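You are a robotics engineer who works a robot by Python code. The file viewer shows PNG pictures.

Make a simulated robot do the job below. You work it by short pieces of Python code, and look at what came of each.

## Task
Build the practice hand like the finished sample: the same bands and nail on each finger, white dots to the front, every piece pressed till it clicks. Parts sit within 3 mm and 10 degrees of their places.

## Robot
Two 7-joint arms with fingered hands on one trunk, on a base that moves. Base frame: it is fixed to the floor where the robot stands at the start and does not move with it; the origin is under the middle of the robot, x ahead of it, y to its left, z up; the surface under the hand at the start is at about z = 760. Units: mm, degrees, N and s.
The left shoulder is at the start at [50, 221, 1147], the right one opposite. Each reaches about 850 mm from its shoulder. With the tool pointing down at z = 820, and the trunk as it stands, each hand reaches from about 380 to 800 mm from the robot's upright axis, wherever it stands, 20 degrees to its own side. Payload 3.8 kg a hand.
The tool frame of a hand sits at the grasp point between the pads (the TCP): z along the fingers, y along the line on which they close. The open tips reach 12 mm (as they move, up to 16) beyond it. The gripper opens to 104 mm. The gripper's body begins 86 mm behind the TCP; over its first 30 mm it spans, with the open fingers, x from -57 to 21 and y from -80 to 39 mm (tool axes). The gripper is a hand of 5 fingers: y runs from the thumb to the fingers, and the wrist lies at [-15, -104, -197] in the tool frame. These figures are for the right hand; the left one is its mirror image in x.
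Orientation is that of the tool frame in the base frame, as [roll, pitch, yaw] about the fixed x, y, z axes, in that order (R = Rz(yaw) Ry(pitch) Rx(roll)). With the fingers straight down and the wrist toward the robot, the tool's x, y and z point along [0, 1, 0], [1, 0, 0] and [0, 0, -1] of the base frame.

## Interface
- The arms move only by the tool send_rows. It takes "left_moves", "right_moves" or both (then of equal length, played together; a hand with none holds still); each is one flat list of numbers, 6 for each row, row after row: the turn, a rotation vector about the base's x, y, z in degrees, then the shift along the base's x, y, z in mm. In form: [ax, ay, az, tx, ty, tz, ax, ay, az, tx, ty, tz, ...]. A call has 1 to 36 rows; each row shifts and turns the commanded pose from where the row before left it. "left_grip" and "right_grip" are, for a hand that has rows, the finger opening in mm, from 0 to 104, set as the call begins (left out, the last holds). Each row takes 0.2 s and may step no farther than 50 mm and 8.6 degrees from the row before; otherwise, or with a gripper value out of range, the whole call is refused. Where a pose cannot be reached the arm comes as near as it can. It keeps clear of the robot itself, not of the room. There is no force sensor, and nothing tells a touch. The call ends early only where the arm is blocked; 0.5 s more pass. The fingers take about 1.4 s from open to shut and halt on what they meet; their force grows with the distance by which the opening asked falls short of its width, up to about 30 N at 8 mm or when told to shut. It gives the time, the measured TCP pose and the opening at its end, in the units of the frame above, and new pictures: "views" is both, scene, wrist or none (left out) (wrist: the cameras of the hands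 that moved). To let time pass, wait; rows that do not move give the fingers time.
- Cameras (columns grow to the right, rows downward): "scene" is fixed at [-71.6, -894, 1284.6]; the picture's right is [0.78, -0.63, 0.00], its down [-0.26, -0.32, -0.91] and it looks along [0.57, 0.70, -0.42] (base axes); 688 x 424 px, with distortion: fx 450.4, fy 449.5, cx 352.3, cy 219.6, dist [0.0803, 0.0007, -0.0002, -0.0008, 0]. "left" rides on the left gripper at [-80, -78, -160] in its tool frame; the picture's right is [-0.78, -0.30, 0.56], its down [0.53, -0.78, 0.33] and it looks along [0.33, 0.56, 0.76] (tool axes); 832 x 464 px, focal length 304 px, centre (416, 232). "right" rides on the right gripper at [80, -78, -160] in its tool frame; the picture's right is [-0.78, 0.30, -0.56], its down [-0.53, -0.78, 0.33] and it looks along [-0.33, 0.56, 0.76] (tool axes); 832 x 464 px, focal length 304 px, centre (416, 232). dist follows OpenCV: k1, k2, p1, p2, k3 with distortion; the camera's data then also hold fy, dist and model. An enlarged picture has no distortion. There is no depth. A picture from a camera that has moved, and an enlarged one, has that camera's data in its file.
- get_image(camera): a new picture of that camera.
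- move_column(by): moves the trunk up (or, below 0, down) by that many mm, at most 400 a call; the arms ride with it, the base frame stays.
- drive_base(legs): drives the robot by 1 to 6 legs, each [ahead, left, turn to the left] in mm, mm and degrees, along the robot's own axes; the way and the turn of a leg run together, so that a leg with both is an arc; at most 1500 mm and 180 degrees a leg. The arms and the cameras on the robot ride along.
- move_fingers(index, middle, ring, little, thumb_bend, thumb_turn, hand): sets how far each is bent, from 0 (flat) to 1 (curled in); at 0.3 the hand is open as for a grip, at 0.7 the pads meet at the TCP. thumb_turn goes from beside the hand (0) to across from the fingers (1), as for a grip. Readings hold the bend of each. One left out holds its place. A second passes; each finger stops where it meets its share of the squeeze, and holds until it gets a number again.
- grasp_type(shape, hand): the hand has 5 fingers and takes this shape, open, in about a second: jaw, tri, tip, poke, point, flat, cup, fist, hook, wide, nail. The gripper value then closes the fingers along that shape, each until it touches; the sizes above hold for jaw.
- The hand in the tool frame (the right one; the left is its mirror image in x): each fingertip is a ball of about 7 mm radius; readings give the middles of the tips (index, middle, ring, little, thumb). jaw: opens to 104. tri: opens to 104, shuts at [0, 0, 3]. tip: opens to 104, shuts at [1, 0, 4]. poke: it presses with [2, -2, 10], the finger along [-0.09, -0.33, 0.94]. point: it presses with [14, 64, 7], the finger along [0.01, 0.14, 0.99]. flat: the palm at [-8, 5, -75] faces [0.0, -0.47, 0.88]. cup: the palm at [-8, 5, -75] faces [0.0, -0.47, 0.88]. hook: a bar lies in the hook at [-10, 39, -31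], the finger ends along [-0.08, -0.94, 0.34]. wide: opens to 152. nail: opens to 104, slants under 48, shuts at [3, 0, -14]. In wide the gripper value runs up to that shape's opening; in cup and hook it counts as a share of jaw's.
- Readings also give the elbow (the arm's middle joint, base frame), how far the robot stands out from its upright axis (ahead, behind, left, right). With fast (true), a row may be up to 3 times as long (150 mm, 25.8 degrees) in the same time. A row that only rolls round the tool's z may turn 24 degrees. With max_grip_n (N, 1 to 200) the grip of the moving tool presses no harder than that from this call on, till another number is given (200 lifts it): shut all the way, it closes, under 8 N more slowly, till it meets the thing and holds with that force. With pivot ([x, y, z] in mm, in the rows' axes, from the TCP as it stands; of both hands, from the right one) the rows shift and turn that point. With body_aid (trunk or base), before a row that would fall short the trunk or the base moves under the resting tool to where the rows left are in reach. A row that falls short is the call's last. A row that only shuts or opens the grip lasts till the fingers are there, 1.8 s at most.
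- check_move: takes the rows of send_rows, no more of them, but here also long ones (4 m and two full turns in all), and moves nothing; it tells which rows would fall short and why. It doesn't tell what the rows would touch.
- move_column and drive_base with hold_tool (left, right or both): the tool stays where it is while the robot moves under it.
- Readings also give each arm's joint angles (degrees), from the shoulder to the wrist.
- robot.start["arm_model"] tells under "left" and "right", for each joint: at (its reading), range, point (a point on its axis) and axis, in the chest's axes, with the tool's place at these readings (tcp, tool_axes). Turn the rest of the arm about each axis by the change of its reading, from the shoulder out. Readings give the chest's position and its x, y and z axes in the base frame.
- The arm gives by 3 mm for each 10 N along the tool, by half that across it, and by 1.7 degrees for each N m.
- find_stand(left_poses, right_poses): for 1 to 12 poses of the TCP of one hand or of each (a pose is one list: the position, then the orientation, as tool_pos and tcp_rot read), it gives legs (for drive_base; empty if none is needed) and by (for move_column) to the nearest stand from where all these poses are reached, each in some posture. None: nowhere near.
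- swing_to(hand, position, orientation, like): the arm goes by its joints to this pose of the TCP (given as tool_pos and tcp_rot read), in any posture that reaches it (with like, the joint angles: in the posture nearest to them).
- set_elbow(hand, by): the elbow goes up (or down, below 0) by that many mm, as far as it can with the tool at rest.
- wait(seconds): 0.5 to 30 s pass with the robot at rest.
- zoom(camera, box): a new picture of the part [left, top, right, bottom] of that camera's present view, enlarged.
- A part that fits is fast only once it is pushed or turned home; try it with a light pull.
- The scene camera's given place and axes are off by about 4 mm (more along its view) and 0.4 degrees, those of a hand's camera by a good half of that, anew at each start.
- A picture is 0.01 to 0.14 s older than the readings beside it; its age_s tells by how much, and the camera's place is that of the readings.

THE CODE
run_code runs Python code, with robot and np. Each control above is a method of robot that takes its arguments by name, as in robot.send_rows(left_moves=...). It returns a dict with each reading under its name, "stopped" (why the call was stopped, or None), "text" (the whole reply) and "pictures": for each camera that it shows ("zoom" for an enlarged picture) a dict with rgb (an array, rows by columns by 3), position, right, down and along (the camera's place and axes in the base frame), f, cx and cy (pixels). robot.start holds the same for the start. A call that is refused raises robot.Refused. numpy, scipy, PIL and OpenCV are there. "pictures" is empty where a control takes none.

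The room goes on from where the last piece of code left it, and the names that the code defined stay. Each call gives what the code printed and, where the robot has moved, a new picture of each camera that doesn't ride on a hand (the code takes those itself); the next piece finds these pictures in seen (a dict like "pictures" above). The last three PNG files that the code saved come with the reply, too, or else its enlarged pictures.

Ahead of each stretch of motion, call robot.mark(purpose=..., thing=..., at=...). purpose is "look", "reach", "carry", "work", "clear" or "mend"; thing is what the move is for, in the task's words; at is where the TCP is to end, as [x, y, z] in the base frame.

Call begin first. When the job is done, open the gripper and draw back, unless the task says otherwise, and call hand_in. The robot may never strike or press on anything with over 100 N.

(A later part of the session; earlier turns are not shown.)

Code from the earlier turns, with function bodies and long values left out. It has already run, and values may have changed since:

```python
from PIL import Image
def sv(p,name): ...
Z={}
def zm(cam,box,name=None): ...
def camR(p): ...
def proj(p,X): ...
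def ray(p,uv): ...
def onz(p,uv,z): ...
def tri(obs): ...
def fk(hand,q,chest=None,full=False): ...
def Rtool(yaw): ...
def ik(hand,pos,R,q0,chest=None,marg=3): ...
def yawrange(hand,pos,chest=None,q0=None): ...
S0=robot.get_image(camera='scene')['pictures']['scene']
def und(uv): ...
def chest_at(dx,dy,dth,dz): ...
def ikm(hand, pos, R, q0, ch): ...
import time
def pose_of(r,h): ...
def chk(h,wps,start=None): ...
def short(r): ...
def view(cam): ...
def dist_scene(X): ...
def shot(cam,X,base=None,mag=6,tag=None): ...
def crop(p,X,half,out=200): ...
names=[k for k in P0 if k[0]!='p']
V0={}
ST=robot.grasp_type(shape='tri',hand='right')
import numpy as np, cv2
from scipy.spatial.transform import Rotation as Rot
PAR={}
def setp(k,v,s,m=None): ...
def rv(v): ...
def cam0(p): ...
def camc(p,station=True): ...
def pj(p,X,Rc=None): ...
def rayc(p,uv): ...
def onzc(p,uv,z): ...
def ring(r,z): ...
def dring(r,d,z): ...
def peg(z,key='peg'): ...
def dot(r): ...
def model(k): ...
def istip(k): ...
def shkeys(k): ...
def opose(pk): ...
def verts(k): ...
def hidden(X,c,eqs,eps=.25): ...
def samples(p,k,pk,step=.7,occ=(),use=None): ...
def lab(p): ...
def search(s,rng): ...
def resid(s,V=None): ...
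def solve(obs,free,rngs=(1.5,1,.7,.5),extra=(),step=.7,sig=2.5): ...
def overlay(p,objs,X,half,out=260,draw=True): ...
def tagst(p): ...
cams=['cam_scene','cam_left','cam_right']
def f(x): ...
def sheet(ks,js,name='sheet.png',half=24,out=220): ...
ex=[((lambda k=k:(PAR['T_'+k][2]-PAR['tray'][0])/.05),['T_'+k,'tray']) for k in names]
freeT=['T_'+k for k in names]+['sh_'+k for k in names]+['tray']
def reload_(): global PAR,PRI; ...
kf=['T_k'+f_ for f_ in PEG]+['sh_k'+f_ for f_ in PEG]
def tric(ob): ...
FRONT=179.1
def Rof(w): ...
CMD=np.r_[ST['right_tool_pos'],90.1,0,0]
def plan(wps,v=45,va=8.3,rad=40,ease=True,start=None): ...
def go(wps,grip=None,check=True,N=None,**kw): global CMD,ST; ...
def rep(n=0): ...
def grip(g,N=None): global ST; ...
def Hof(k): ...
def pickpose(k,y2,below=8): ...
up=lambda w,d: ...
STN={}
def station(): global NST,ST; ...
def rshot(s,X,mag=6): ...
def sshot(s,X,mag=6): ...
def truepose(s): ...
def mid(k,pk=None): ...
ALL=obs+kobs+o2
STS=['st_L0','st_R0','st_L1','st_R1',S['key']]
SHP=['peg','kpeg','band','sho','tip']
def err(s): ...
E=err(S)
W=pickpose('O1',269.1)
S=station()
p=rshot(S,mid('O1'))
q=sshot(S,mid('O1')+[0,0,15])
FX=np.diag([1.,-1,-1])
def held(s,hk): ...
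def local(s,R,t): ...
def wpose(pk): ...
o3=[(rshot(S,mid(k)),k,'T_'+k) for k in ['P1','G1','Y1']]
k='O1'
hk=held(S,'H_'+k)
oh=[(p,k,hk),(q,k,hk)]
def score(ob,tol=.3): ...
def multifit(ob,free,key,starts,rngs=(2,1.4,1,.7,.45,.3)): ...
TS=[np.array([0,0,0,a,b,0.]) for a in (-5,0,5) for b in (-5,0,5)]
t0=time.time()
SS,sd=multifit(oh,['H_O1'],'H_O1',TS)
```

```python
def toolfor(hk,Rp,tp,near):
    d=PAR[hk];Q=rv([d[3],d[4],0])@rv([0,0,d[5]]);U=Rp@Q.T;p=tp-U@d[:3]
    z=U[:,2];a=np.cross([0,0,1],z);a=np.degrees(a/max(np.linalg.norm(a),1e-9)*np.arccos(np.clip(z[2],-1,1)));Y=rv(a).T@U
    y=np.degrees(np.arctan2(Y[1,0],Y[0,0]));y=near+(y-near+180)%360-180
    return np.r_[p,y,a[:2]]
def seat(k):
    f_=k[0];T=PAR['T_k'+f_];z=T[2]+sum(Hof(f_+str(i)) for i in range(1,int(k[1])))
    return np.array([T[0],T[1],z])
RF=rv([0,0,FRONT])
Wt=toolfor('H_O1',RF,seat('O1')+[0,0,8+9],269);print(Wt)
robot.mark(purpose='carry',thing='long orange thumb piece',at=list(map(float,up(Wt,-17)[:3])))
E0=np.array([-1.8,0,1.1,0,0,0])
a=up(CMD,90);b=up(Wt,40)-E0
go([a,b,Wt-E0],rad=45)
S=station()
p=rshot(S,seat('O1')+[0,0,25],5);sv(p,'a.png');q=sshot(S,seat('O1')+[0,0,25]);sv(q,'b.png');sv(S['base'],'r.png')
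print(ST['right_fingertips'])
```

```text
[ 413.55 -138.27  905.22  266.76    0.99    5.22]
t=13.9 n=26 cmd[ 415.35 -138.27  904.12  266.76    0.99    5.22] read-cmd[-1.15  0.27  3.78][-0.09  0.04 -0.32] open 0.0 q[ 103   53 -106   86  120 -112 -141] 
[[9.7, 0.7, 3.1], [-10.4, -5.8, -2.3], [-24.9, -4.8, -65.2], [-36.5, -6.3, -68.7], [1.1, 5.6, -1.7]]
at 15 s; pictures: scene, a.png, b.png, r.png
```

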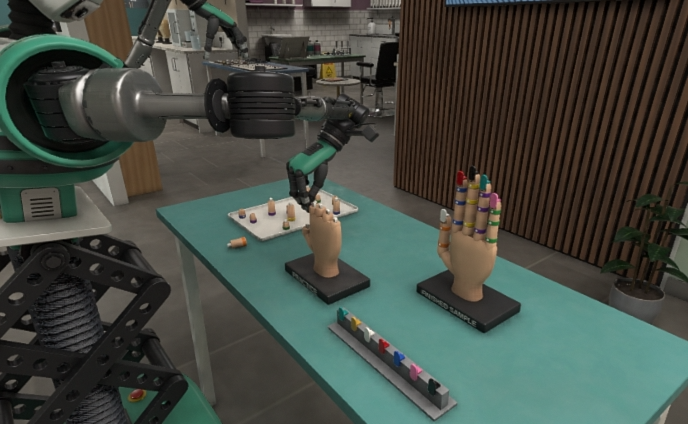

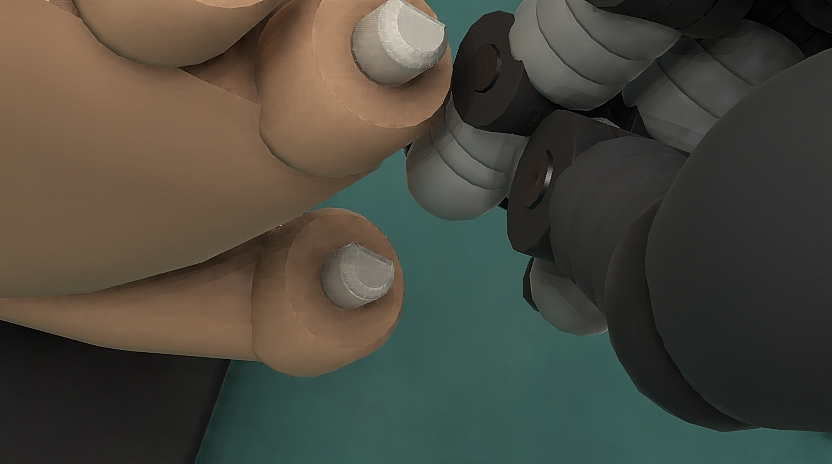

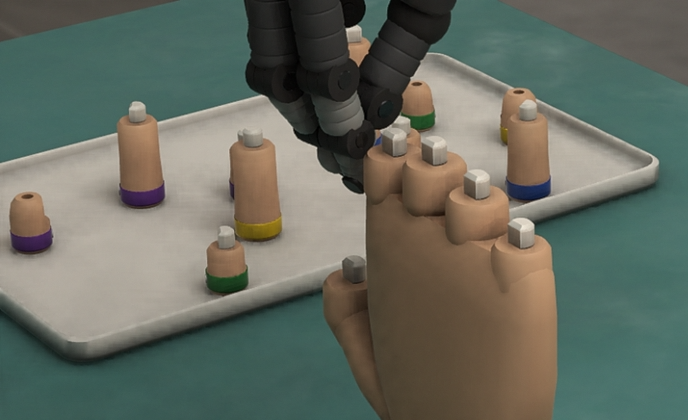

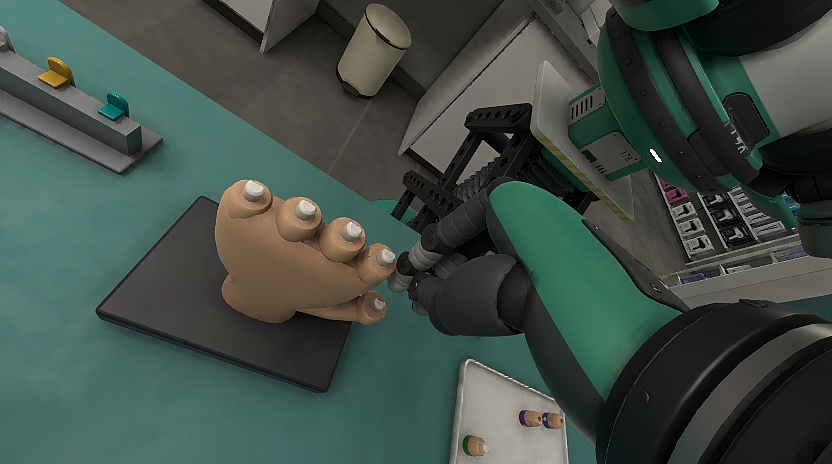

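```python
X=onz(S0,und((237,243)),771);print(X)
q1=shot('scene',X,None,6);sv(q1,'a.png')
print(proj(S['base'],X))
SC=view('scene')
ims=[]
for k in names:
    if k=='O1':continue
    ims.append(overlay(shot('scene',mid(k)),[(k,'T_'+k)],mid(k),30,200))
ims.append(np.zeros((200,200,3),np.uint8))
Image.fromarray(np.vstack([np.hstack(ims[:7]),np.hstack(ims[7:])])).save('b.png')
L2=view('left');sv(L2,'l.png');print(proj(L2,X))
```

```text
[329.73  44.86 771.  ]
[471.47 317.84]
[1080.65  367.75]
at 15 s; pictures: a.png, b.png, l.png
```

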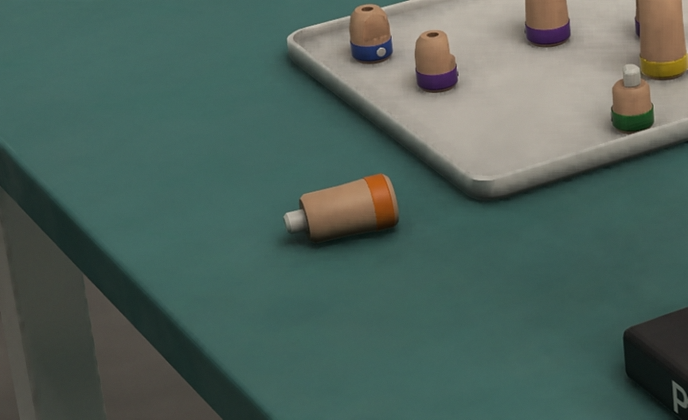

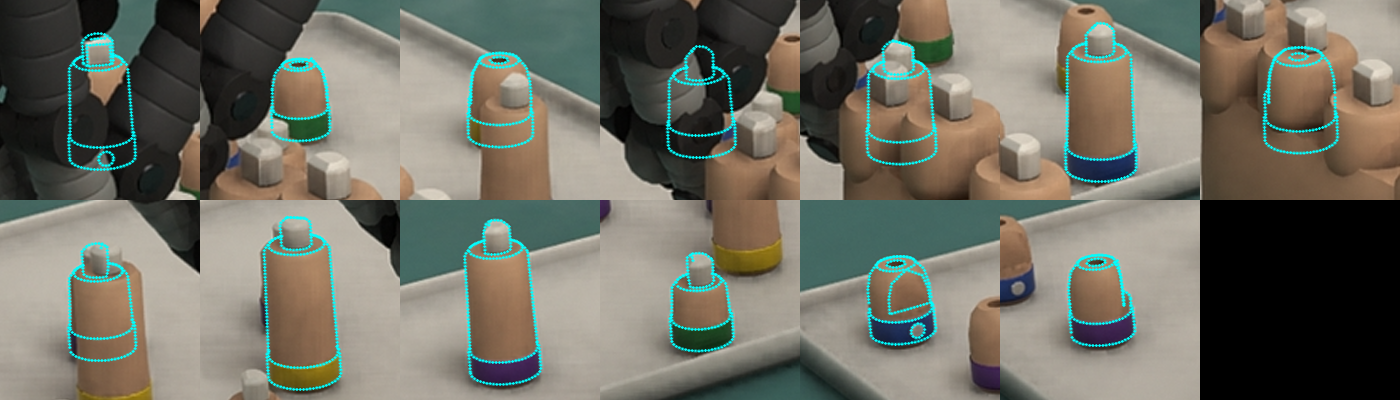

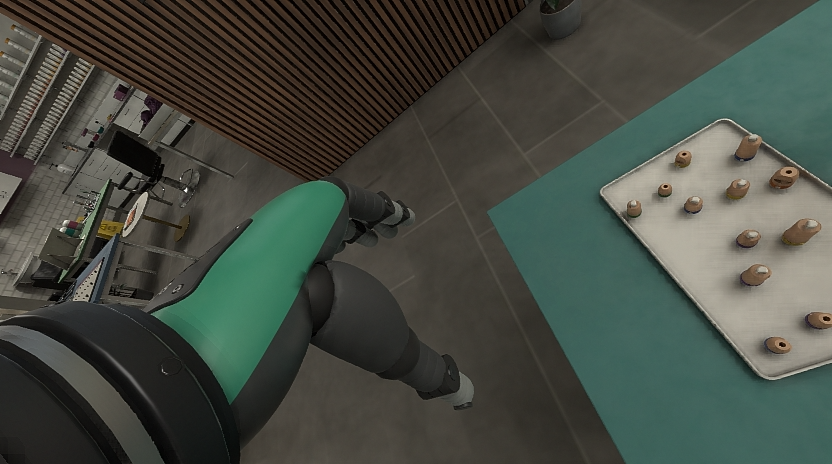

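```python
o4=[]
for f_ in 'OBYPG':
    p=rshot(S,PAR['T_k'+f_][:3]+[0,0,4]);o4.append((p,'k'+f_,'T_k'+f_,dict(occ=[('k'+g,'T_k'+g) for g in 'BYPG' if g!=f_])))
for k in ['G2','Y1']:
    p=rshot(S,mid(k))
    if p is not None:o4.append((p,k,'T_'+k))
SS,sd=multifit(o4,[S['key']],S['key'],[np.array([a,b,0,0,0,0.]) for a in (-1.5,0,1.5) for b in (-1.5,0,1.5)]);print(PAR[S['key']])
ALL+=o3+o4;STS+=['st2',S['key']]
SS,sd=solve(ALL,freeT+kf+cams+STS+SHP,rngs=(.7,.5,.4),extra=ex,step=1.0)
for k in cams+STS+['tray']+kf[:5]: print(k,PAR[k],sd[k])
print('err',err(S))
Image.fromarray(np.hstack([overlay(o[0],[o[1:]],PAR[o[2]][:3]+[0,0,6],18,260) for o in o4[:6]])).save('b.png')
a_=onzc(q1,(289,221),773);b_=onzc(q1,(388,200),773);ax=(a_-b_)/np.linalg.norm(a_-b_);print(a_,b_,ax)
t_=np.cross([0,0,1],ax)*90
setp('L_O1',[*b_,t_[0],t_[1],0],[5,5,1.5,10,10,180])
SS,sd=multifit([(q1,'O1','L_O1')],['L_O1'],'L_O1',[np.array([0,0,0,0,0,y]) for y in range(0,360,45)])
R_,t_=opose('L_O1');print(t_,R_[:,2],'dot',R_[:,0])
Image.fromarray(overlay(q1,[('O1','L_O1')],mid('O1','L_O1'),32,500)).save('a.png')
```

```text
scores [0.76 0.76 0.76 0.76 0.76 0.76 0.76 0.76 0.36] med px [0.3  0.27 0.27 0.36 0.34 0.24]
[ 0.67 -1.05 -0.75 -0.09 -0.03  0.  ]
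cam_scene [ 2.25  3.4   2.29  0.34 -0.39 -0.07] [1.57 0.98 1.72 0.04 0.08 0.05]
cam_left [-1.06  0.25  0.32  0.3   0.21  0.11] [0.92 0.74 0.86 0.07 0.06 0.08]
cam_right [-0.31 -0.65 -0.51  0.08 -0.18  0.15] [0.54 0.55 0.75 0.06 0.05 0.07]
st_L0 [-0.38 -0.01  0.03 -0.03 -0.01 -0.02] [0.47 0.48 0.44 0.05 0.05 0.04]
st_R0 [ 0.13  0.27  0.6   0.04 -0.   -0.01] [0.42 0.45 0.38 0.04 0.04 0.03]
st_L1 [ 0.4   0.07 -0.01  0.02  0.    0.01] [0.48 0.48 0.44 0.05 0.05 0.04]
st_R1 [ 0.65  0.1  -0.47  0.03 -0.04  0.02] [0.37 0.41 0.37 0.04 0.04 0.03]
st1 [-1.   -0.41  0.51 -0.04  0.09  0.02] [0.41 0.41 0.4  0.05 0.05 0.04]
st2 [-0.17 -0.41 -0.03 -0.07 -0.04  0.  ] [0.42 0.42 0.42 0.05 0.05 0.04]
st3 [ 0.15 -0.29 -0.7  -0.04  0.   -0.01] [0.69 0.69 0.39 0.06 0.07 0.06]
tray [765.59] [0.65]
T_kO [ 411.72 -138.06  858.83    0.      0.    178.92] [0.42 0.42 0.66 0.   0.   1.92]
T_kB [ 411.22 -168.5   918.74    0.      0.    179.2 ] [0.44 0.44 0.66 0.   0.   1.32]
T_kY [ 410.79 -193.46  923.75    0.      0.    179.32] [0.46 0.46 0.67 0.   0.   1.4 ]
T_kP [ 410.35 -218.42  919.77    0.      0.    179.28] [0.48 0.48 0.67 0.   0.   1.34]
T_kG [ 409.9  -243.35  910.85    0.      0.    179.19] [0.51 0.51 0.68 0.   0.   1.39]
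err [-1.   -0.02  3.08 -0.34 -0.14  0.04]
[306.25  53.89 773.  ] [346.03  45.75 773.  ] [-0.98  0.2   0.  ]
  scores [0.62 0.61 0.61 0.61 0.61 0.6  0.58 0.57] med px [0.41]
[347.14  45.8  772.68] [-0.97  0.23 -0.04] dot [-0.05 -0.39 -0.92]
at 15 s; pictures: b.png, a.png
```

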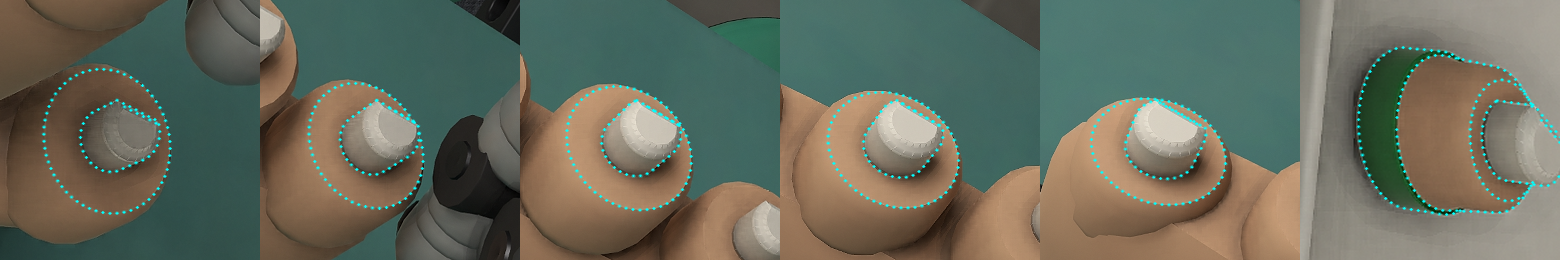

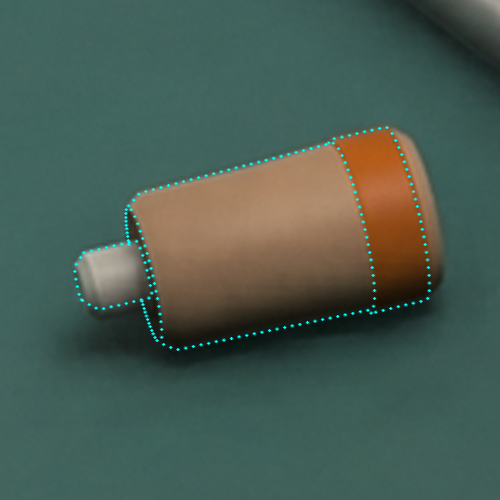

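```python
def lean(az,l):
    a=np.radians(az);return np.array([-np.sin(a),np.cos(a)])*l
def chkp(wps,start=None,**kw):
    P=[CMD if start is None else start]+wps;rows=[]
    for a,b in zip(P[:-1],P[1:]):
        n=max(1,int(np.ceil(np.linalg.norm((b-a)[3:])/30)))
        Q=np.linspace(a,b,n+1)
        rows+=[[*np.degrees(Rot.from_matrix(Rof(d)@Rof(c).T).as_rotvec()),*(d-c)[:3]] for c,d in zip(Q[:-1],Q[1:])]
    return robot.check_move(right_moves=[float(x) for x in np.ravel(rows)])
R_,t_=opose('L_O1');C=t_+R_[:,2]*20;az=np.degrees(np.arctan2(R_[1,2],R_[0,2]));print(C,az)
for l in (35,45,55):
  for ys in (80,100,120):
    w1=np.r_[C,az,lean(az,l)];w2=np.r_[335,80,781,ys,lean(ys,l-90)]
    w0=CMD+[0,50,40,0,0,0]
    print(l,ys,short(chkp([w0,up(w1,60),w1,up(w1,40),up(w2,40),w2])))
qq=np.array(ST['right_joint angles']);CH=(np.array(ST['chest position']),np.array(ST['chest axes']).T)
for w in np.vstack([np.linspace(CMD,np.r_[C,az,lean(az,45)],8),np.linspace(np.r_[C,az,lean(az,45)],np.r_[335,80,781,100,lean(100,-45)],5)]):
    qq,e=ik('right',w[:3],Rof(w),qq);pts=fk('right',qq,full=True)[2];print(qq.round(),round(e,1),pts[3].round(),pts[5].round())
```

```text
[327.69  50.39 771.9 ] 166.7221497153607
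35 80  row 5, 6, 7, 8, 9 (row 5: joint 4 at its end (1 is at the shoulder); short by 43.0 mm and 23.0 degrees
35 100  row 5, 6, 7, 8, 9 (row 5: joint 4 at its end (1 is at the shoulder); short by 43.0 mm and 23.0 degrees
35 120  row 5, 6, 7, 8 (row 5: joint 4 at its end (1 is at the shoulder); short by 43.0 mm and 23.0 degrees
45 80  row 4, 5, 6, 7, 8, 9, 10, 11 (row 4: joint 4 at its end (1 is at the shoulder); short by 8.0 mm and 4.0 degre
45 100  row 4, 5, 6, 7, 8, 9 (row 4: joint 4 at its end (1 is at the shoulder); short by 8.0 mm and 4.0 degrees
45 120  row 4, 5, 6, 7, 8, 9 (row 4: joint 4 at its end (1 is at the shoulder); short by 8.0 mm and 4.0 degrees
55 80  row 4, 5, 6, 7, 8, 9, 10, 11 (row 4: joint 4 at its end (1 is at the shoulder); short by 19.0 mm and 11.0 deg
55 100  row 4, 5, 6, 7, 8, 9, 10 (row 4: joint 4 at its end (1 is at the shoulder); short by 19.0 mm and 11.0 degrees
55 120  row 4, 5, 6, 7, 8, 9 (row 4: joint 4 at its end (1 is at the shoulder); short by 19.0 mm and 11.0 degrees
[ 103.   52. -106.   86.  120. -112. -141.] 0.0 [ 253. -283. 1156.] [ 538. -133. 1091.]
[ 102.   58. -106.   96.  120.  -98. -125.] 0.0 [ 231. -302. 1153.] [ 501. -126. 1086.]
[ 102.   64. -106.  108.  116.  -83. -110.] 0.0 [ 205. -320. 1149.] [ 456. -119. 1078.]
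[ 100.   70. -107.  119.  107.  -68.  -94.] 0.0 [ 178. -335. 1143.] [ 404. -108. 1064.]
[  97.   75. -109.  130.   91.  -52.  -74.] 0.0 [ 155. -345. 1135.] [ 347.  -94. 1042.]
[  88.   77. -110.  139.   59.  -40.  -44.] 0.0 [ 141. -349. 1121.] [ 288.  -75. 1012.]
[ 100.   66. -137.  141.    5.  -36.   13.] 11.3 [ 186. -330. 1131.] [241. -52. 964.]
[  85.   57. -137.  141.  -29.  -58.   42.] 1.0 [ 217. -304. 1085.] [179. -22. 921.]
[  91.   52. -144.  141.  -29.  -61.   48.] 1.0 [ 239. -291. 1101.] [179. -22. 921.]
[  84.   66. -135.  139.  -38.  -43.   72.] 0.0 [ 180. -328. 1093.] [196. -50. 918.]
[  78.   71. -126.  137.  -42.  -34.  100.] 0.0 [ 155. -339. 1089.] [213. -68. 912.]
[  72.   73. -118.  134.  -37.  -26.  123.] 0.0 [ 145. -342. 1086.] [232. -78. 910.]
[  74.   72. -116.  130.  -20.  -16.  137.] 0.0 [ 150. -341. 1089.] [258. -86. 910.]
at 15 s; pictures: scene
```

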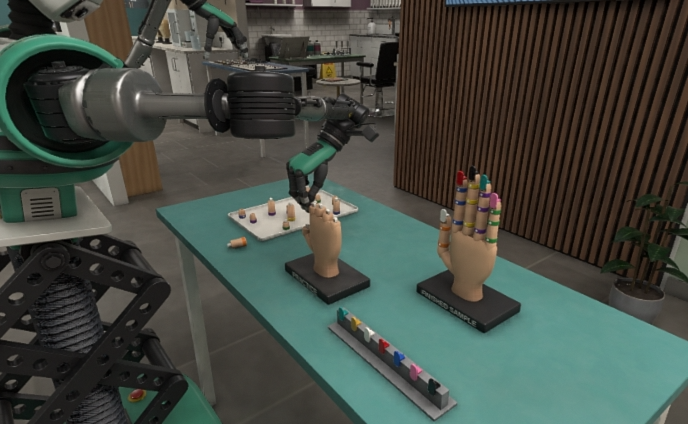

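```python
for dz in (60,100,140):
 for l in (40,50):
    ys=100
    w1=np.r_[C,az,lean(az,l)];w2=np.r_[335,80,781,ys,lean(ys,l-90)]
    w0=CMD+[0,80,30,-30,0,0]
    print(dz,l,ys,short(chkp([w0]+[up(w,-dz) for w in [up(w1,50),w1,up(w1,30),up(w2,30),w2]])))
```

```text
60 40 100 ok
60 50 100  row 4 (row 4: joint 4 at its end (1 is at the shoulder); short by 45.0 mm and 19.0 degrees
100 40 100 ok
100 50 100 ok
140 40 100 ok
140 50 100 ok
at 15 s; pictures: scene
```

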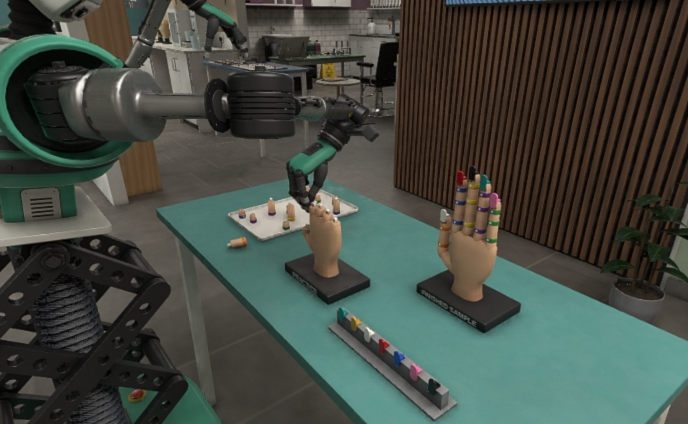

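```python
robot.mark(purpose='mend',thing='fallen long orange thumb piece',at=list(map(float,C)))
go([CMD+[0,40,15,-6,0,0],np.r_[375,0,880,205,0,0]],grip=40)
pb=pose_of(ST,'right')[0];ST=robot.move_column(by=100);pa=pose_of(ST,'right')[0];print(pa-pb,ST['right_tcp_rot'],ST['chest position'],ST['chest axes'],ST['stopped'])
CMD[:3]+=pa-pb
ST=robot.grasp_type(shape='tip',hand='right');print(ST['right_fingertips'])
W1=np.r_[C,az,lean(az,47)]
go([up(W1,70),up(W1,32)],grip=42)
S=station();print(ST['right_fingertips'])
p=rshot(S,C,5);sv(p,'a.png');q=sshot(S,C+[0,0,20],4);sv(q,'b.png');sv(S['base'],'r.png')
```

```text
t=17.2 n=10 cmd[375.   0. 880. 205.   0.   0.] read-cmd[-2.   1.3  1.9][ 0.13 -0.05 -0.1 ] open 39.1 q[ 104   63 -108  115  124  -64  -76] 
[ 1.2 -1.5 98.9] [179.9, 0.0, -155.0] [-15.3, 150.5, 1253.8] [[0.9989, 0.0016, -0.0472], [-0.0016, 1.0, 0.0], [0.0472, 0.0001, 0.9989]] None
[[1.0, 58.1, 2.1], [-8.5, -4.1, -43.6], [-24.4, -6.9, -54.6], [-37.2, -9.3, -61.9], [0.5, -59.4, 1.6]]
t=22.3 n=10 cmd[327.69  50.39 803.9  166.72 -10.79 -45.74] read-cmd[-1.49  3.21  3.7 ][ 0.2  -0.05 -0.2 ] open 43.0 q[  4  56 -63 125 -31 -36   9] 
[[-0.1, 28.0, 4.0], [-8.8, -3.9, -46.5], [-24.4, -6.9, -54.6], [-36.1, -8.4, -62.1], [-0.2, -29.0, 2.9]]
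at 22 s; pictures: scene, a.png, b.png, r.png
```

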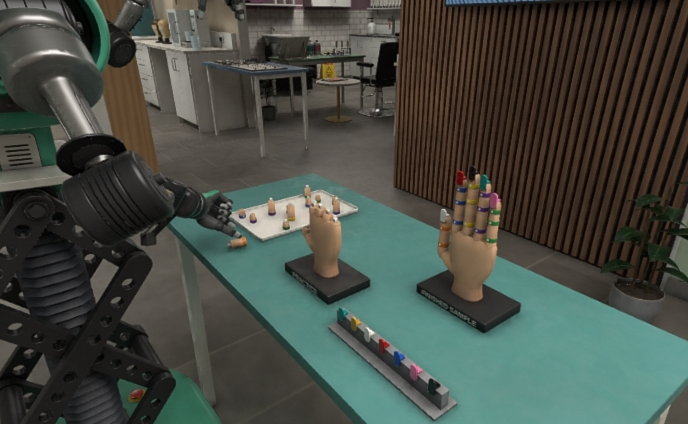

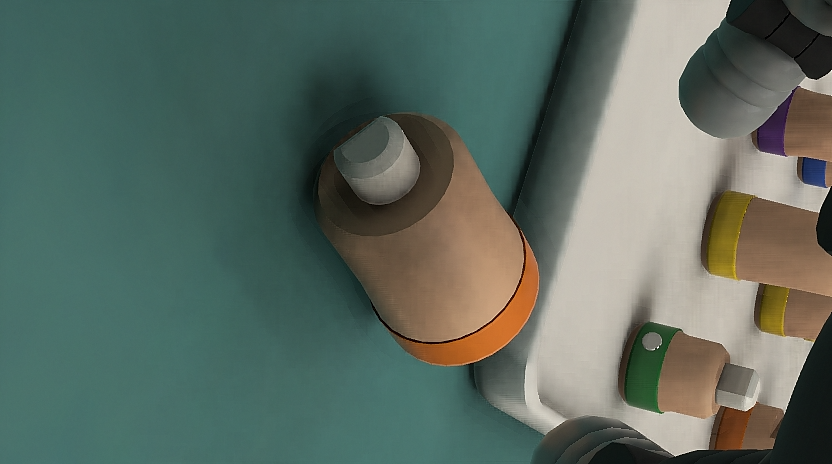

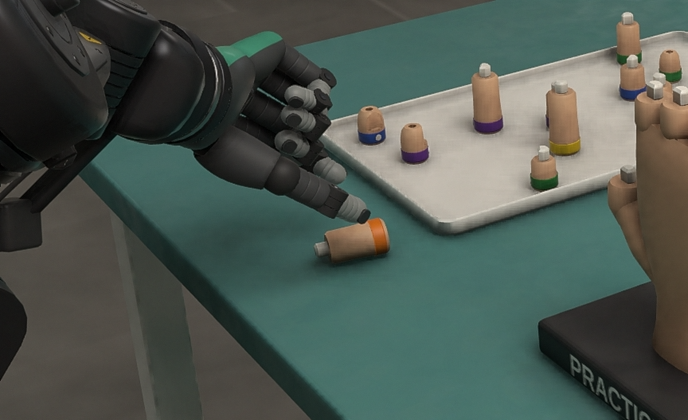

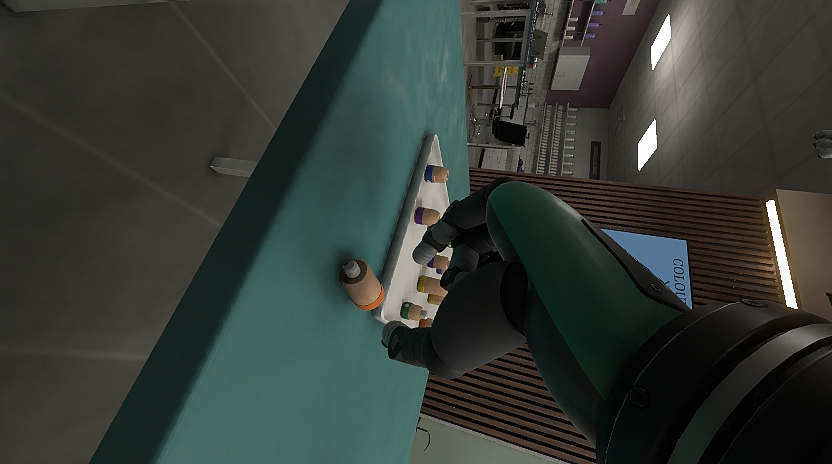

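```python
o5=[(rshot(S,mid(k)),k,'T_'+k) for k in ['B3','P3','G2','Y1']]
SS,sd=multifit(o5,[S['key']],S['key'],[np.array([0,a,b,0,0,0.]) for a in (-1.5,0,1.5) for b in (-1.5,0,1.5)]);print(PAR[S['key']],err(S))
setp('L_O1',PAR['L_O1'],[5,5,3,10,10,180])
ol=[(p,'O1','L_O1'),(q,'O1','L_O1'),(q1,'O1','L_O1')]
SS,sd=multifit(ol,['L_O1'],'L_O1',[np.array([0,0,0,0,0,y]) for y in range(0,360,45)])
R_,t_=opose('L_O1');print(t_,R_[:,2],'dot',R_[:,0])
Image.fromarray(np.hstack([overlay(o[0],[o[1:]],mid('O1','L_O1'),32,500) for o in ol[:2]])).save('a.png')
Image.fromarray(np.hstack([overlay(o[0],[o[1:]],PAR[o[2]][:3]+[0,0,10],20,380) for o in o5])).save('b.png')
```

```text
scores [0.79 0.79 0.79 0.79 0.79 0.79 0.79 0.79 0.79] med px [0.33 0.37 0.3  0.73]
[ 0.04 -0.64  0.38 -0.02 -0.01  0.02] [-1.45  2.56  4.07 -0.18  0.18 -0.06]
  scores [0.66 0.65 0.64 0.64 0.59 0.59 0.58 0.58] med px [0.24 0.74 0.72]
[347.21  46.28 772.24] [-0.98  0.22 -0.04] dot [ 0.15  0.54 -0.83]
at 22 s; pictures: a.png, b.png
```

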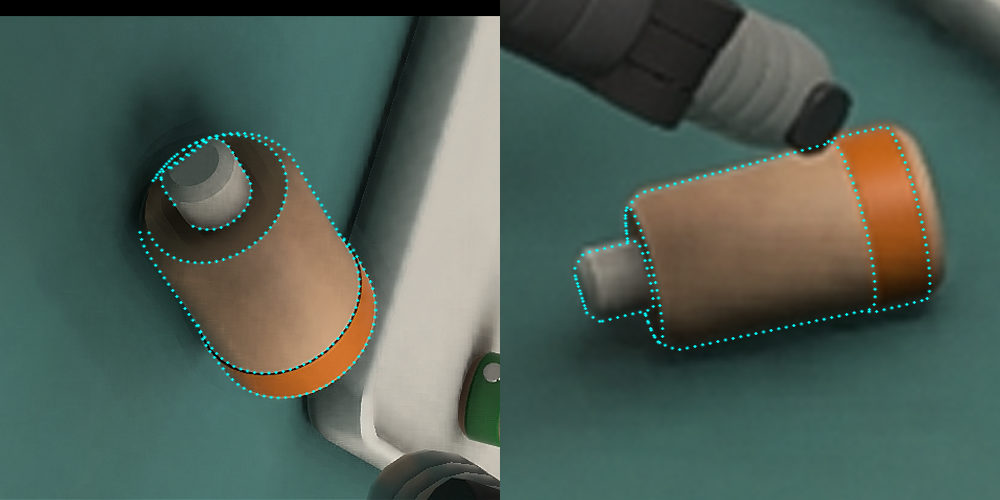

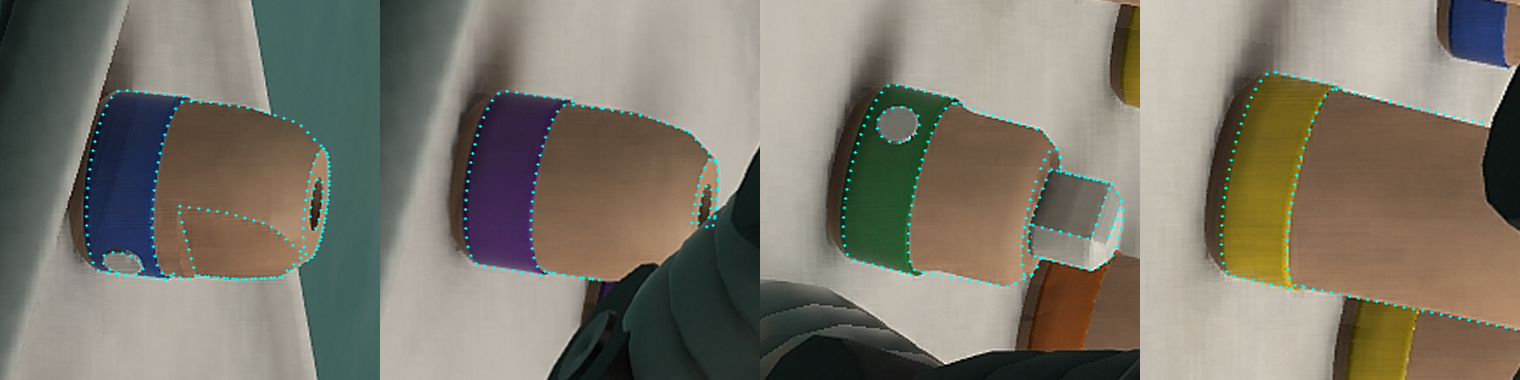

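```python
C=t_+R_[:,2]*20;az=np.degrees(np.arctan2(R_[1,2],R_[0,2]));W1=np.r_[C,az,lean(az,47)];W1[:3]-=Rof(W1)@[0,0,3.3]
E=err(S);E[3:]=0
go([up(W1,14)-E,W1-E],v=20)
S=station();o6=[(rshot(S,mid('O1','L_O1'),5),'O1','L_O1')]+[(rshot(S,mid(k)),k,'T_'+k) for k in ['B3','P3']]
SS,sd=multifit(o6,[S['key']],S['key'],[np.array([0,a,b,0,0,0.]) for a in (-1.5,0,1.5) for b in (-1.5,0,1.5)]);print(PAR[S['key']],err(S))
p_,Rt=truepose(S);print('tips',p_+S['tips'][[0,4]]@Rt.T,'C',C)
Image.fromarray(overlay(o6[0][0],[o6[0][1:]],C,36,500)).save('a.png')
```

```text
t=23.4 n=4 cmd[326.8   48.58 769.7  167.47 -10.2  -45.88] read-cmd[-1.6   2.22  3.5 ][ 0.11 -0.13 -0.42] open 43.0 q[  3  53 -64 119 -38 -32  14] 
  scores [0.81 0.81 0.81 0.81 0.81 0.81 0.81 0.81 0.28] med px [0.31 0.43]
[-0.8   0.42 -0.39  0.02 -0.07 -0.06] [-2.39  2.64  3.11 -0.47  0.13 -0.2 ]
tips [[333.63  77.83 770.25]
 [320.08  22.46 770.9 ]] C [327.7   50.62 771.53]
at 23 s; pictures: scene, a.png
```

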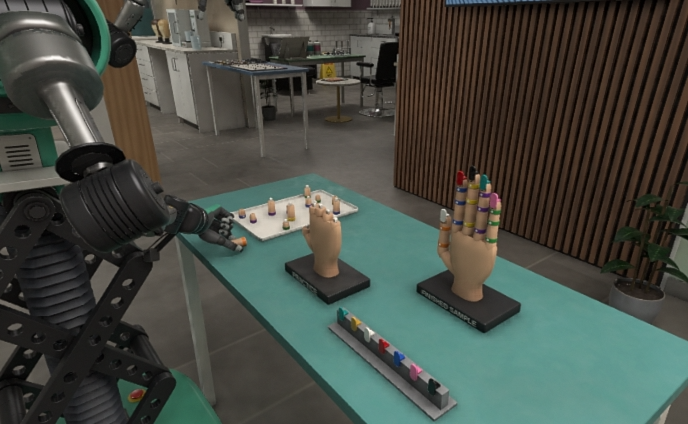

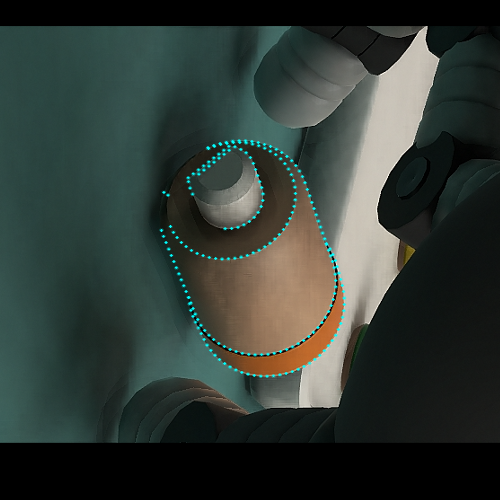

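```python
grip(16,N=8)
go([up(CMD,30)],v=15);print(ST['right_fingertips'])
S=station()
setp('H_O1',local(STN['st5'],*opose('L_O1')),[3,3,3,6,6,20]);print(PAR['H_O1'])
hk=held(S,'H_O1');p=rshot(S,mid('O1',hk),5);q=sshot(S,mid('O1',hk))
o7=[(rshot(S,mid(k)),k,'T_'+k) for k in ['B3','P3','G2']]
SS,sd=solve(o7,[S['key']],rngs=(2,1.4,1,.6,.4));print(PAR[S['key']],err(S))
oh=[(p,'O1',hk),(q,'O1',hk)]
SS,sd=multifit(oh,['H_O1'],'H_O1',[np.array([a,b,0,0,0,0.]) for a in (-1.5,0,1.5) for b in (-1.5,0,1.5)]);print(PAR['H_O1'],opose(hk))
Image.fromarray(np.hstack([overlay(o[0],[o[1:]],mid('O1',hk),32,500) for o in oh])).save('a.png')
```

```text
t=24.9 n=1 cmd[326.8   48.58 769.7  167.47 -10.2  -45.88] read-cmd[-1.9   2.22  3.9 ][ 0.27 -0.06 -0.47] open 19.5 q[  3  53 -64 119 -37 -32  14] 
  tips [-0.3, 14.6, 4.0] [-9.0, -2.4, -53.1] [0.3, -15.3, 3.2]
t=26.1 n=4 cmd[326.8   48.58 799.7  167.47 -10.2  -45.88] read-cmd[-3.    2.52  3.9 ][ 0.27 -0.06 -0.47] open 20.1 q[  4  57 -64 125 -32 -35  11] 
[[0.2, 15.2, 2.7], [-9.3, -1.9, -59.7], [-25.0, -5.6, -65.3], [-36.4, -5.3, -70.8], [0.3, -16.9, 1.6]]
[-15.45  -0.32 -17.5   -0.53  44.88 -33.46]
[-1.31  1.05  0.    0.01  0.    0.05] [-4.31  3.57  3.9  -0.42  0.27 -0.06]
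  scores [0.72 0.72 0.72 0.72 0.63 0.42 0.25 0.24 0.22] med px [0.24 0.54]
[-15.56   1.02 -20.01   0.63  44.38 -32.68] (array([[ 0.15, -0.18, -0.97],
       [ 0.52, -0.82,  0.23],
       [-0.84, -0.54, -0.02]]), array([346.87,  45.51, 801.32]))
at 26 s; pictures: scene, a.png
```

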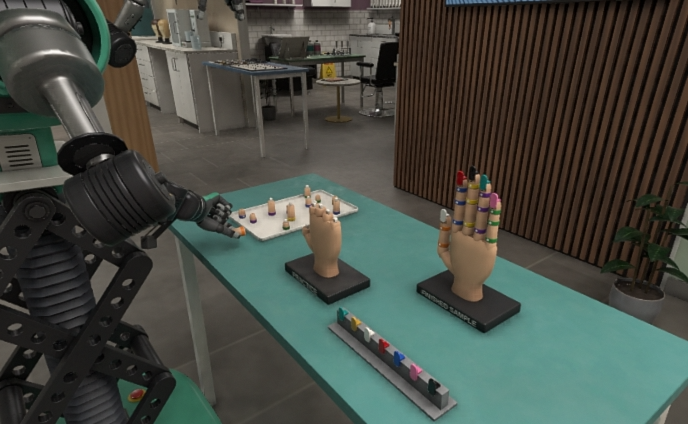

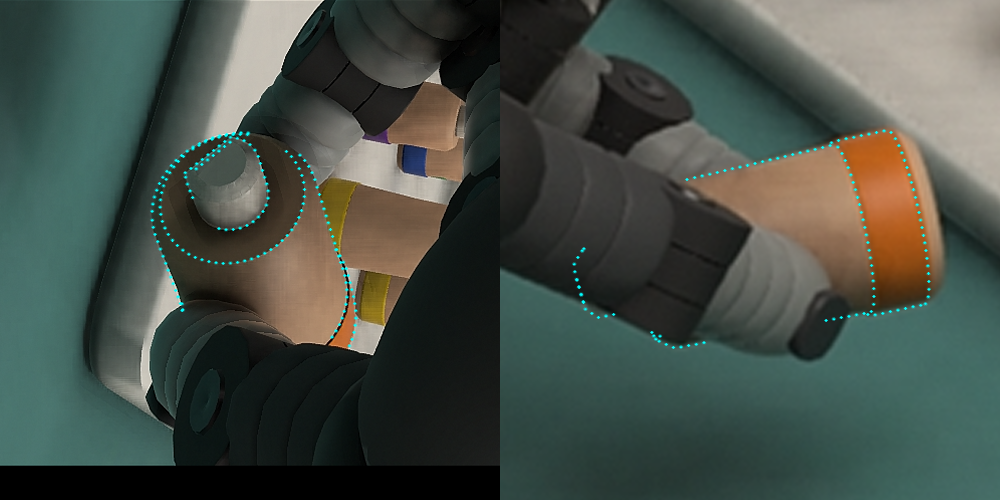

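```python
TAB=760.8
Wd=toolfor('H_O1',rv([0,0,67]),np.array([335,80,TAB+1+6]),100);print(Wd)
E=np.array([-3,2.8,3.6,0,0,0])
go([(CMD+Wd-E)/2+[0,0,12,0,0,0],Wd-E],rad=100);print(ST['right_fingertips'])
S=station();hk=held(S,'H_O1');p=rshot(S,mid('O1',hk),5);q=sshot(S,mid('O1',hk))
sv(S['base'],'r.png');sv(q,'b.png')
setp('H_O1',PAR['H_O1'],[3,3,3,6,6,20])
oh=[(p,'O1',hk),(q,'O1',hk)]
SS,sd=multifit(oh,['H_O1',S['key']],'H_O1',[np.array([a,0,b,0,0,0.]) for a in (-2,0,2) for b in (-2,0,2)]);print(PAR['H_O1'],wpose(hk),err(S))
Image.fromarray(np.hstack([overlay(o[0],[o[1:]],mid('O1',hk),32,500) for o in oh])).save('a.png')
```

```text
[336.23  77.29 793.    99.68  43.86   6.84]
Traceback (most recent call last):
  File "code36", line 5, in <module>
    go([(CMD+Wd-E)/2+[0,0,12,0,0,0],Wd-E],rad=100);print(ST['right_fingertips'])
    ~~^^^^^^^^^^^^^^^^^^^^^^^^^^^^^^^^^^^^^^^^^^^^
  File "code22", line 32, in go
    ST=robot.send_rows(**a);CMD=Q[-1].copy();rep(len(rows))
Refused: row 3 steps farther than a row can; nothing moved
at 26 s; pictures: scene
```

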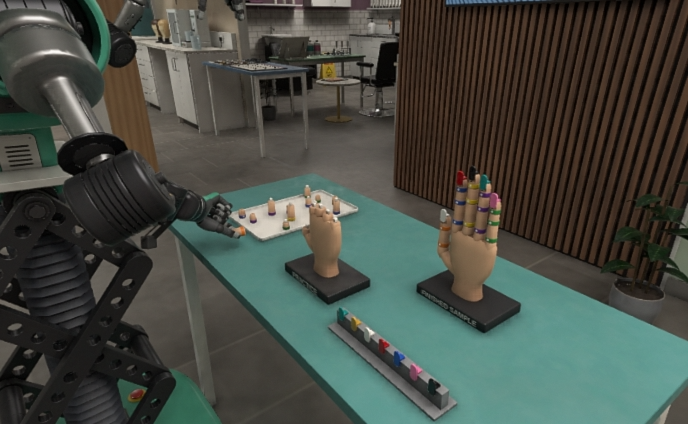

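```python
go([(CMD+Wd-E)/2+[0,0,12,0,0,0],Wd-E],rad=100,va=7);print(ST['right_fingertips'])
S=station();hk=held(S,'H_O1');p=rshot(S,mid('O1',hk),5);q=sshot(S,mid('O1',hk))
sv(S['base'],'r.png');sv(q,'b.png')
setp('H_O1',PAR['H_O1'],[3,3,3,6,6,20])
oh=[(p,'O1',hk),(q,'O1',hk)]
SS,sd=multifit(oh,['H_O1',S['key']],'H_O1',[np.array([a,0,b,0,0,0.]) for a in (-2,0,2) for b in (-2,0,2)]);print(PAR['H_O1'],wpose(hk),err(S))
Image.fromarray(np.hstack([overlay(o[0],[o[1:]],mid('O1',hk),32,500) for o in oh])).save('a.png')
```

```text
t=30.5 n=17 cmd[339.23  74.49 789.4   99.68  43.86   6.84] read-cmd[-1.63  2.51  3.7 ][-0.47 -0.08 -0.1 ] open 19.6 q[ 14  59 -63 110  27  -9  71] 
[[0.2, 15.2, 2.7], [-9.3, -1.9, -59.7], [-25.0, -3.9, -64.9], [-36.4, -5.3, -70.8], [0.1, -16.1, 2.9]]
  scores [0.59 0.59 0.59 0.59 0.59 0.59 0.58 0.49 0.29] med px [0.19 0.72]
[-15.85   0.82 -19.21  -0.75  44.67 -32.02] [336.2   79.24 768.68  -0.56  -1.36  67.05] [-2.16  2.98  4.13 -0.1  -0.47 -0.08]
at 31 s; pictures: scene, r.png, b.png, a.png
```

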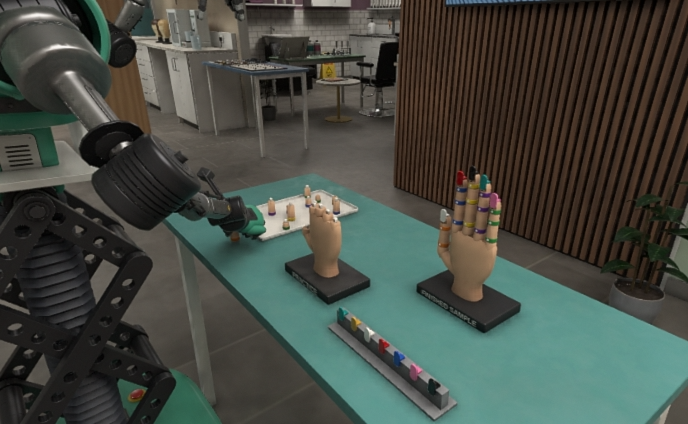

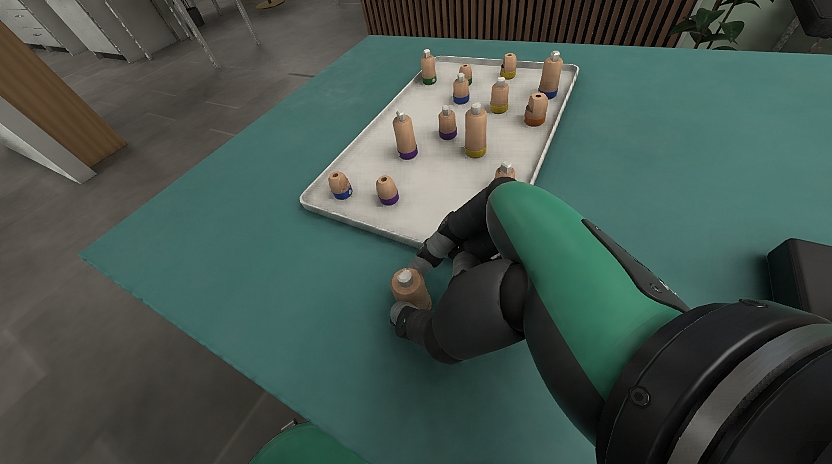

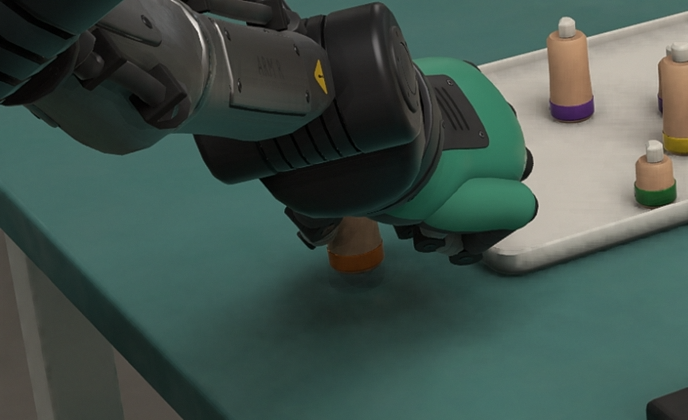

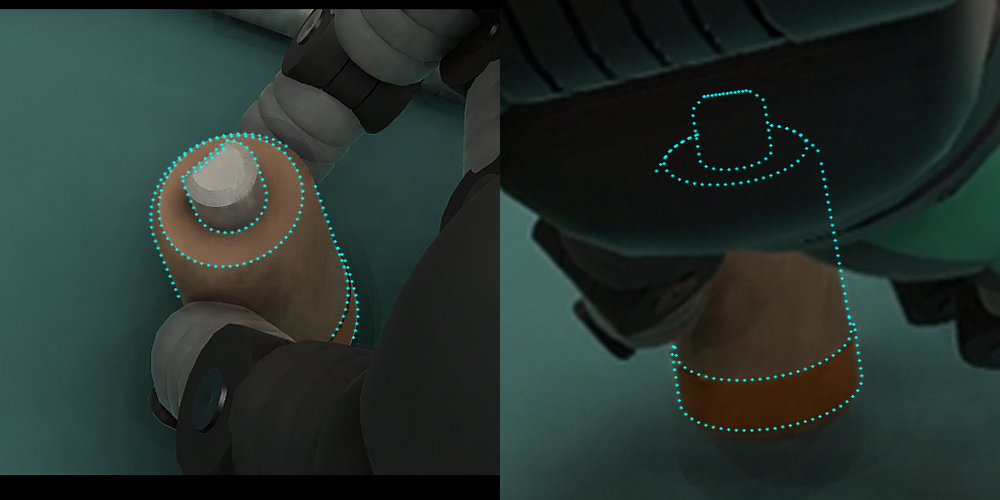

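```python
go([up(CMD,-7.2)+[0,0,0,0,.4,1.]],v=6)
grip(40)
S=station();setp('T_O1',[336.2,79.2,TAB+1,0,0,67],[3,3,1,1e-4,1e-4,10]);p=rshot(S,mid('O1'),5)
o8=[(rshot(S,mid(k)),k,'T_'+k) for k in ['B3','P3','P1','Y1','G1','B1','Y3','G3','O2','Y2','B2','P2']]
SS,sd=solve(o8,[S['key']],rngs=(2,1.4,1,.6,.4));print(PAR[S['key']],err(S))
```

```text
t=31.4 n=3 cmd[339.23  74.49 782.2   99.68  44.26   7.84] read-cmd[-1.93  3.11  3.1 ][-0.06  0.09 -0.03] open 19.6 q[ 18  59 -67 108  30  -7  70] 
t=33.1 n=1 cmd[339.23  74.49 782.2   99.68  44.26   7.84] read-cmd[-2.33  3.11  3.  ][-0.06  0.09 -0.03] open 40.1 q[ 18  59 -67 108  30  -7  70] 
  tips [-0.1, 26.6, 4.7] [-8.9, -3.1, -47.4] [-0.2, -28.4, 2.9]
[-0.34  0.58  1.16 -0.03 -0.05  0.1 ] [-2.67  3.69  4.17  0.07 -0.09  0.03]
at 33 s; pictures: scene, 311_zoom.png, 312_zoom.png, 313_zoom.png
```

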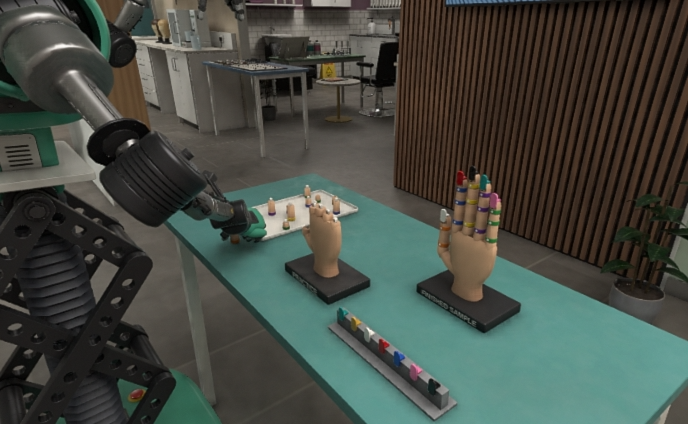

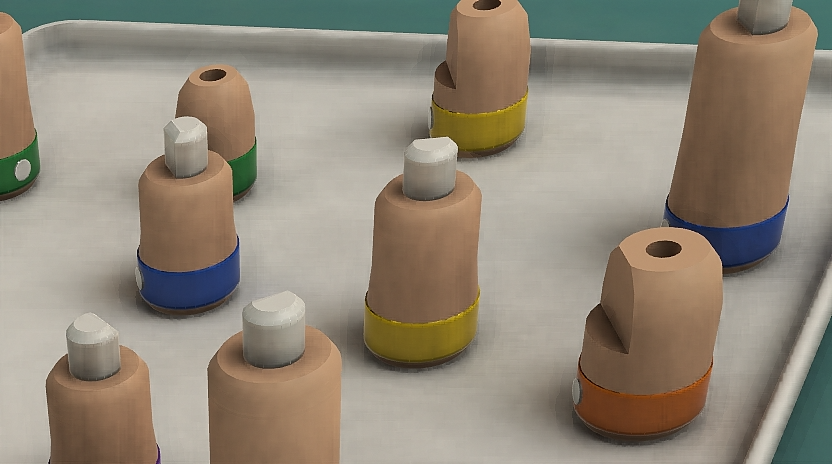

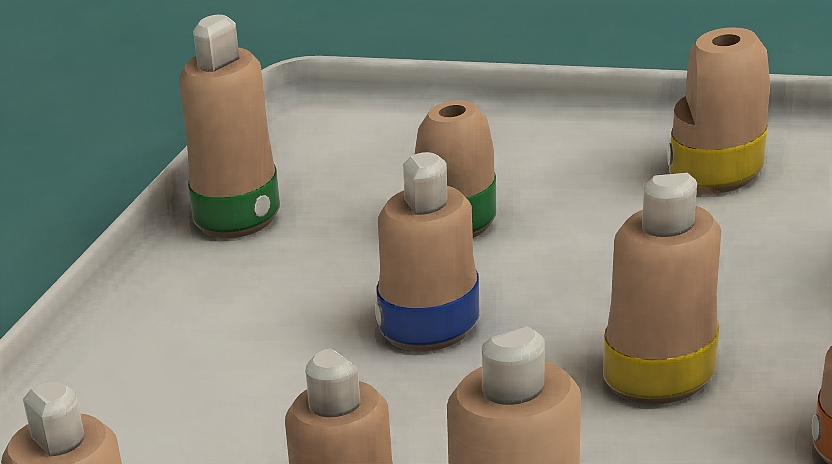

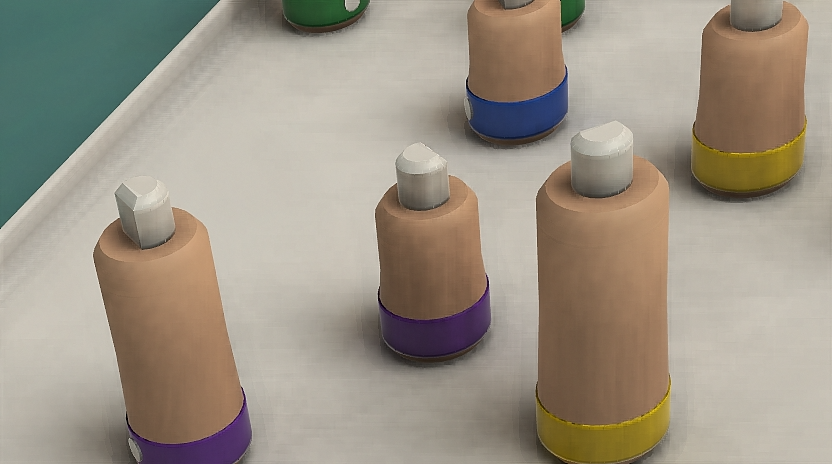

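```python
setp('T_O1',[336.2,79.2,TAB+1,0,0,67],[3,3,1,1e-4,1e-4,10])
SS,sd=multifit([(p,'O1','T_O1')],['T_O1'],'T_O1',[np.array([a,b,0,0,0,0.]) for a in (-1.5,0,1.5) for b in (-1.5,0,1.5)]);print(PAR['T_O1'],sd)
im0=overlay(p,[('O1','T_O1')],mid('O1'),32,460)
# sample stack
sp=V0['sample']
c_,d_=rayc(Z['s2'],(268,185));print(c_+d_*(578-c_[0])/d_[0])
for n,uv in dict(B1=(268,185),Y1=(342,195),P1=(415,240),G1=(487,300),O1=(168,332)).items():
    c_,d_=rayc(Z['s2'],uv);print(n,c_+d_*(925.5-c_[2])/d_[2],c_+d_*(578-c_[0])/d_[0])
for n,uv,z in [('sample',(222,301),780),('sample',(378,391),780),('sample',(461,346),780),('prac',(186,256),780),('prac',(337,371),780),('prac',(483,310),780)]: print(onzc(Z[n],uv,z))
Image.fromarray(im0).save('a.png')
```

```text
scores [0.92 0.92 0.92 0.92 0.92 0.91 0.91 0.23 0.16] med px [0.26]
[335.49  80.21 762.2    0.     0.    67.68] {'T_O1': array([0.09, 0.1 , 0.24, 0.  , 0.  , 1.73])}
[ 578.   -410.48  920.57]
B1 [ 569.13 -417.11  925.5 ] [ 578.   -410.48  920.57]
Y1 [ 579.76 -434.22  925.5 ] [ 578.   -435.47  926.46]
P1 [ 571.75 -464.58  925.5 ] [ 578.   -460.38  922.04]
G1 [ 556.76 -498.15  925.5 ] [ 578.   -484.7   913.46]
O1 [ 479.36 -458.52  925.5 ] [ 578.   -380.08  861.69]
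[ 526.56 -362.77  780.  ]
[ 526.84 -526.63  780.  ]
[ 629.   -532.75  780.  ]
[ 360.28 -119.67  780.  ]
[ 359.03 -284.41  780.  ]
[ 464.75 -287.02  780.  ]
at 33 s; pictures: a.png
```

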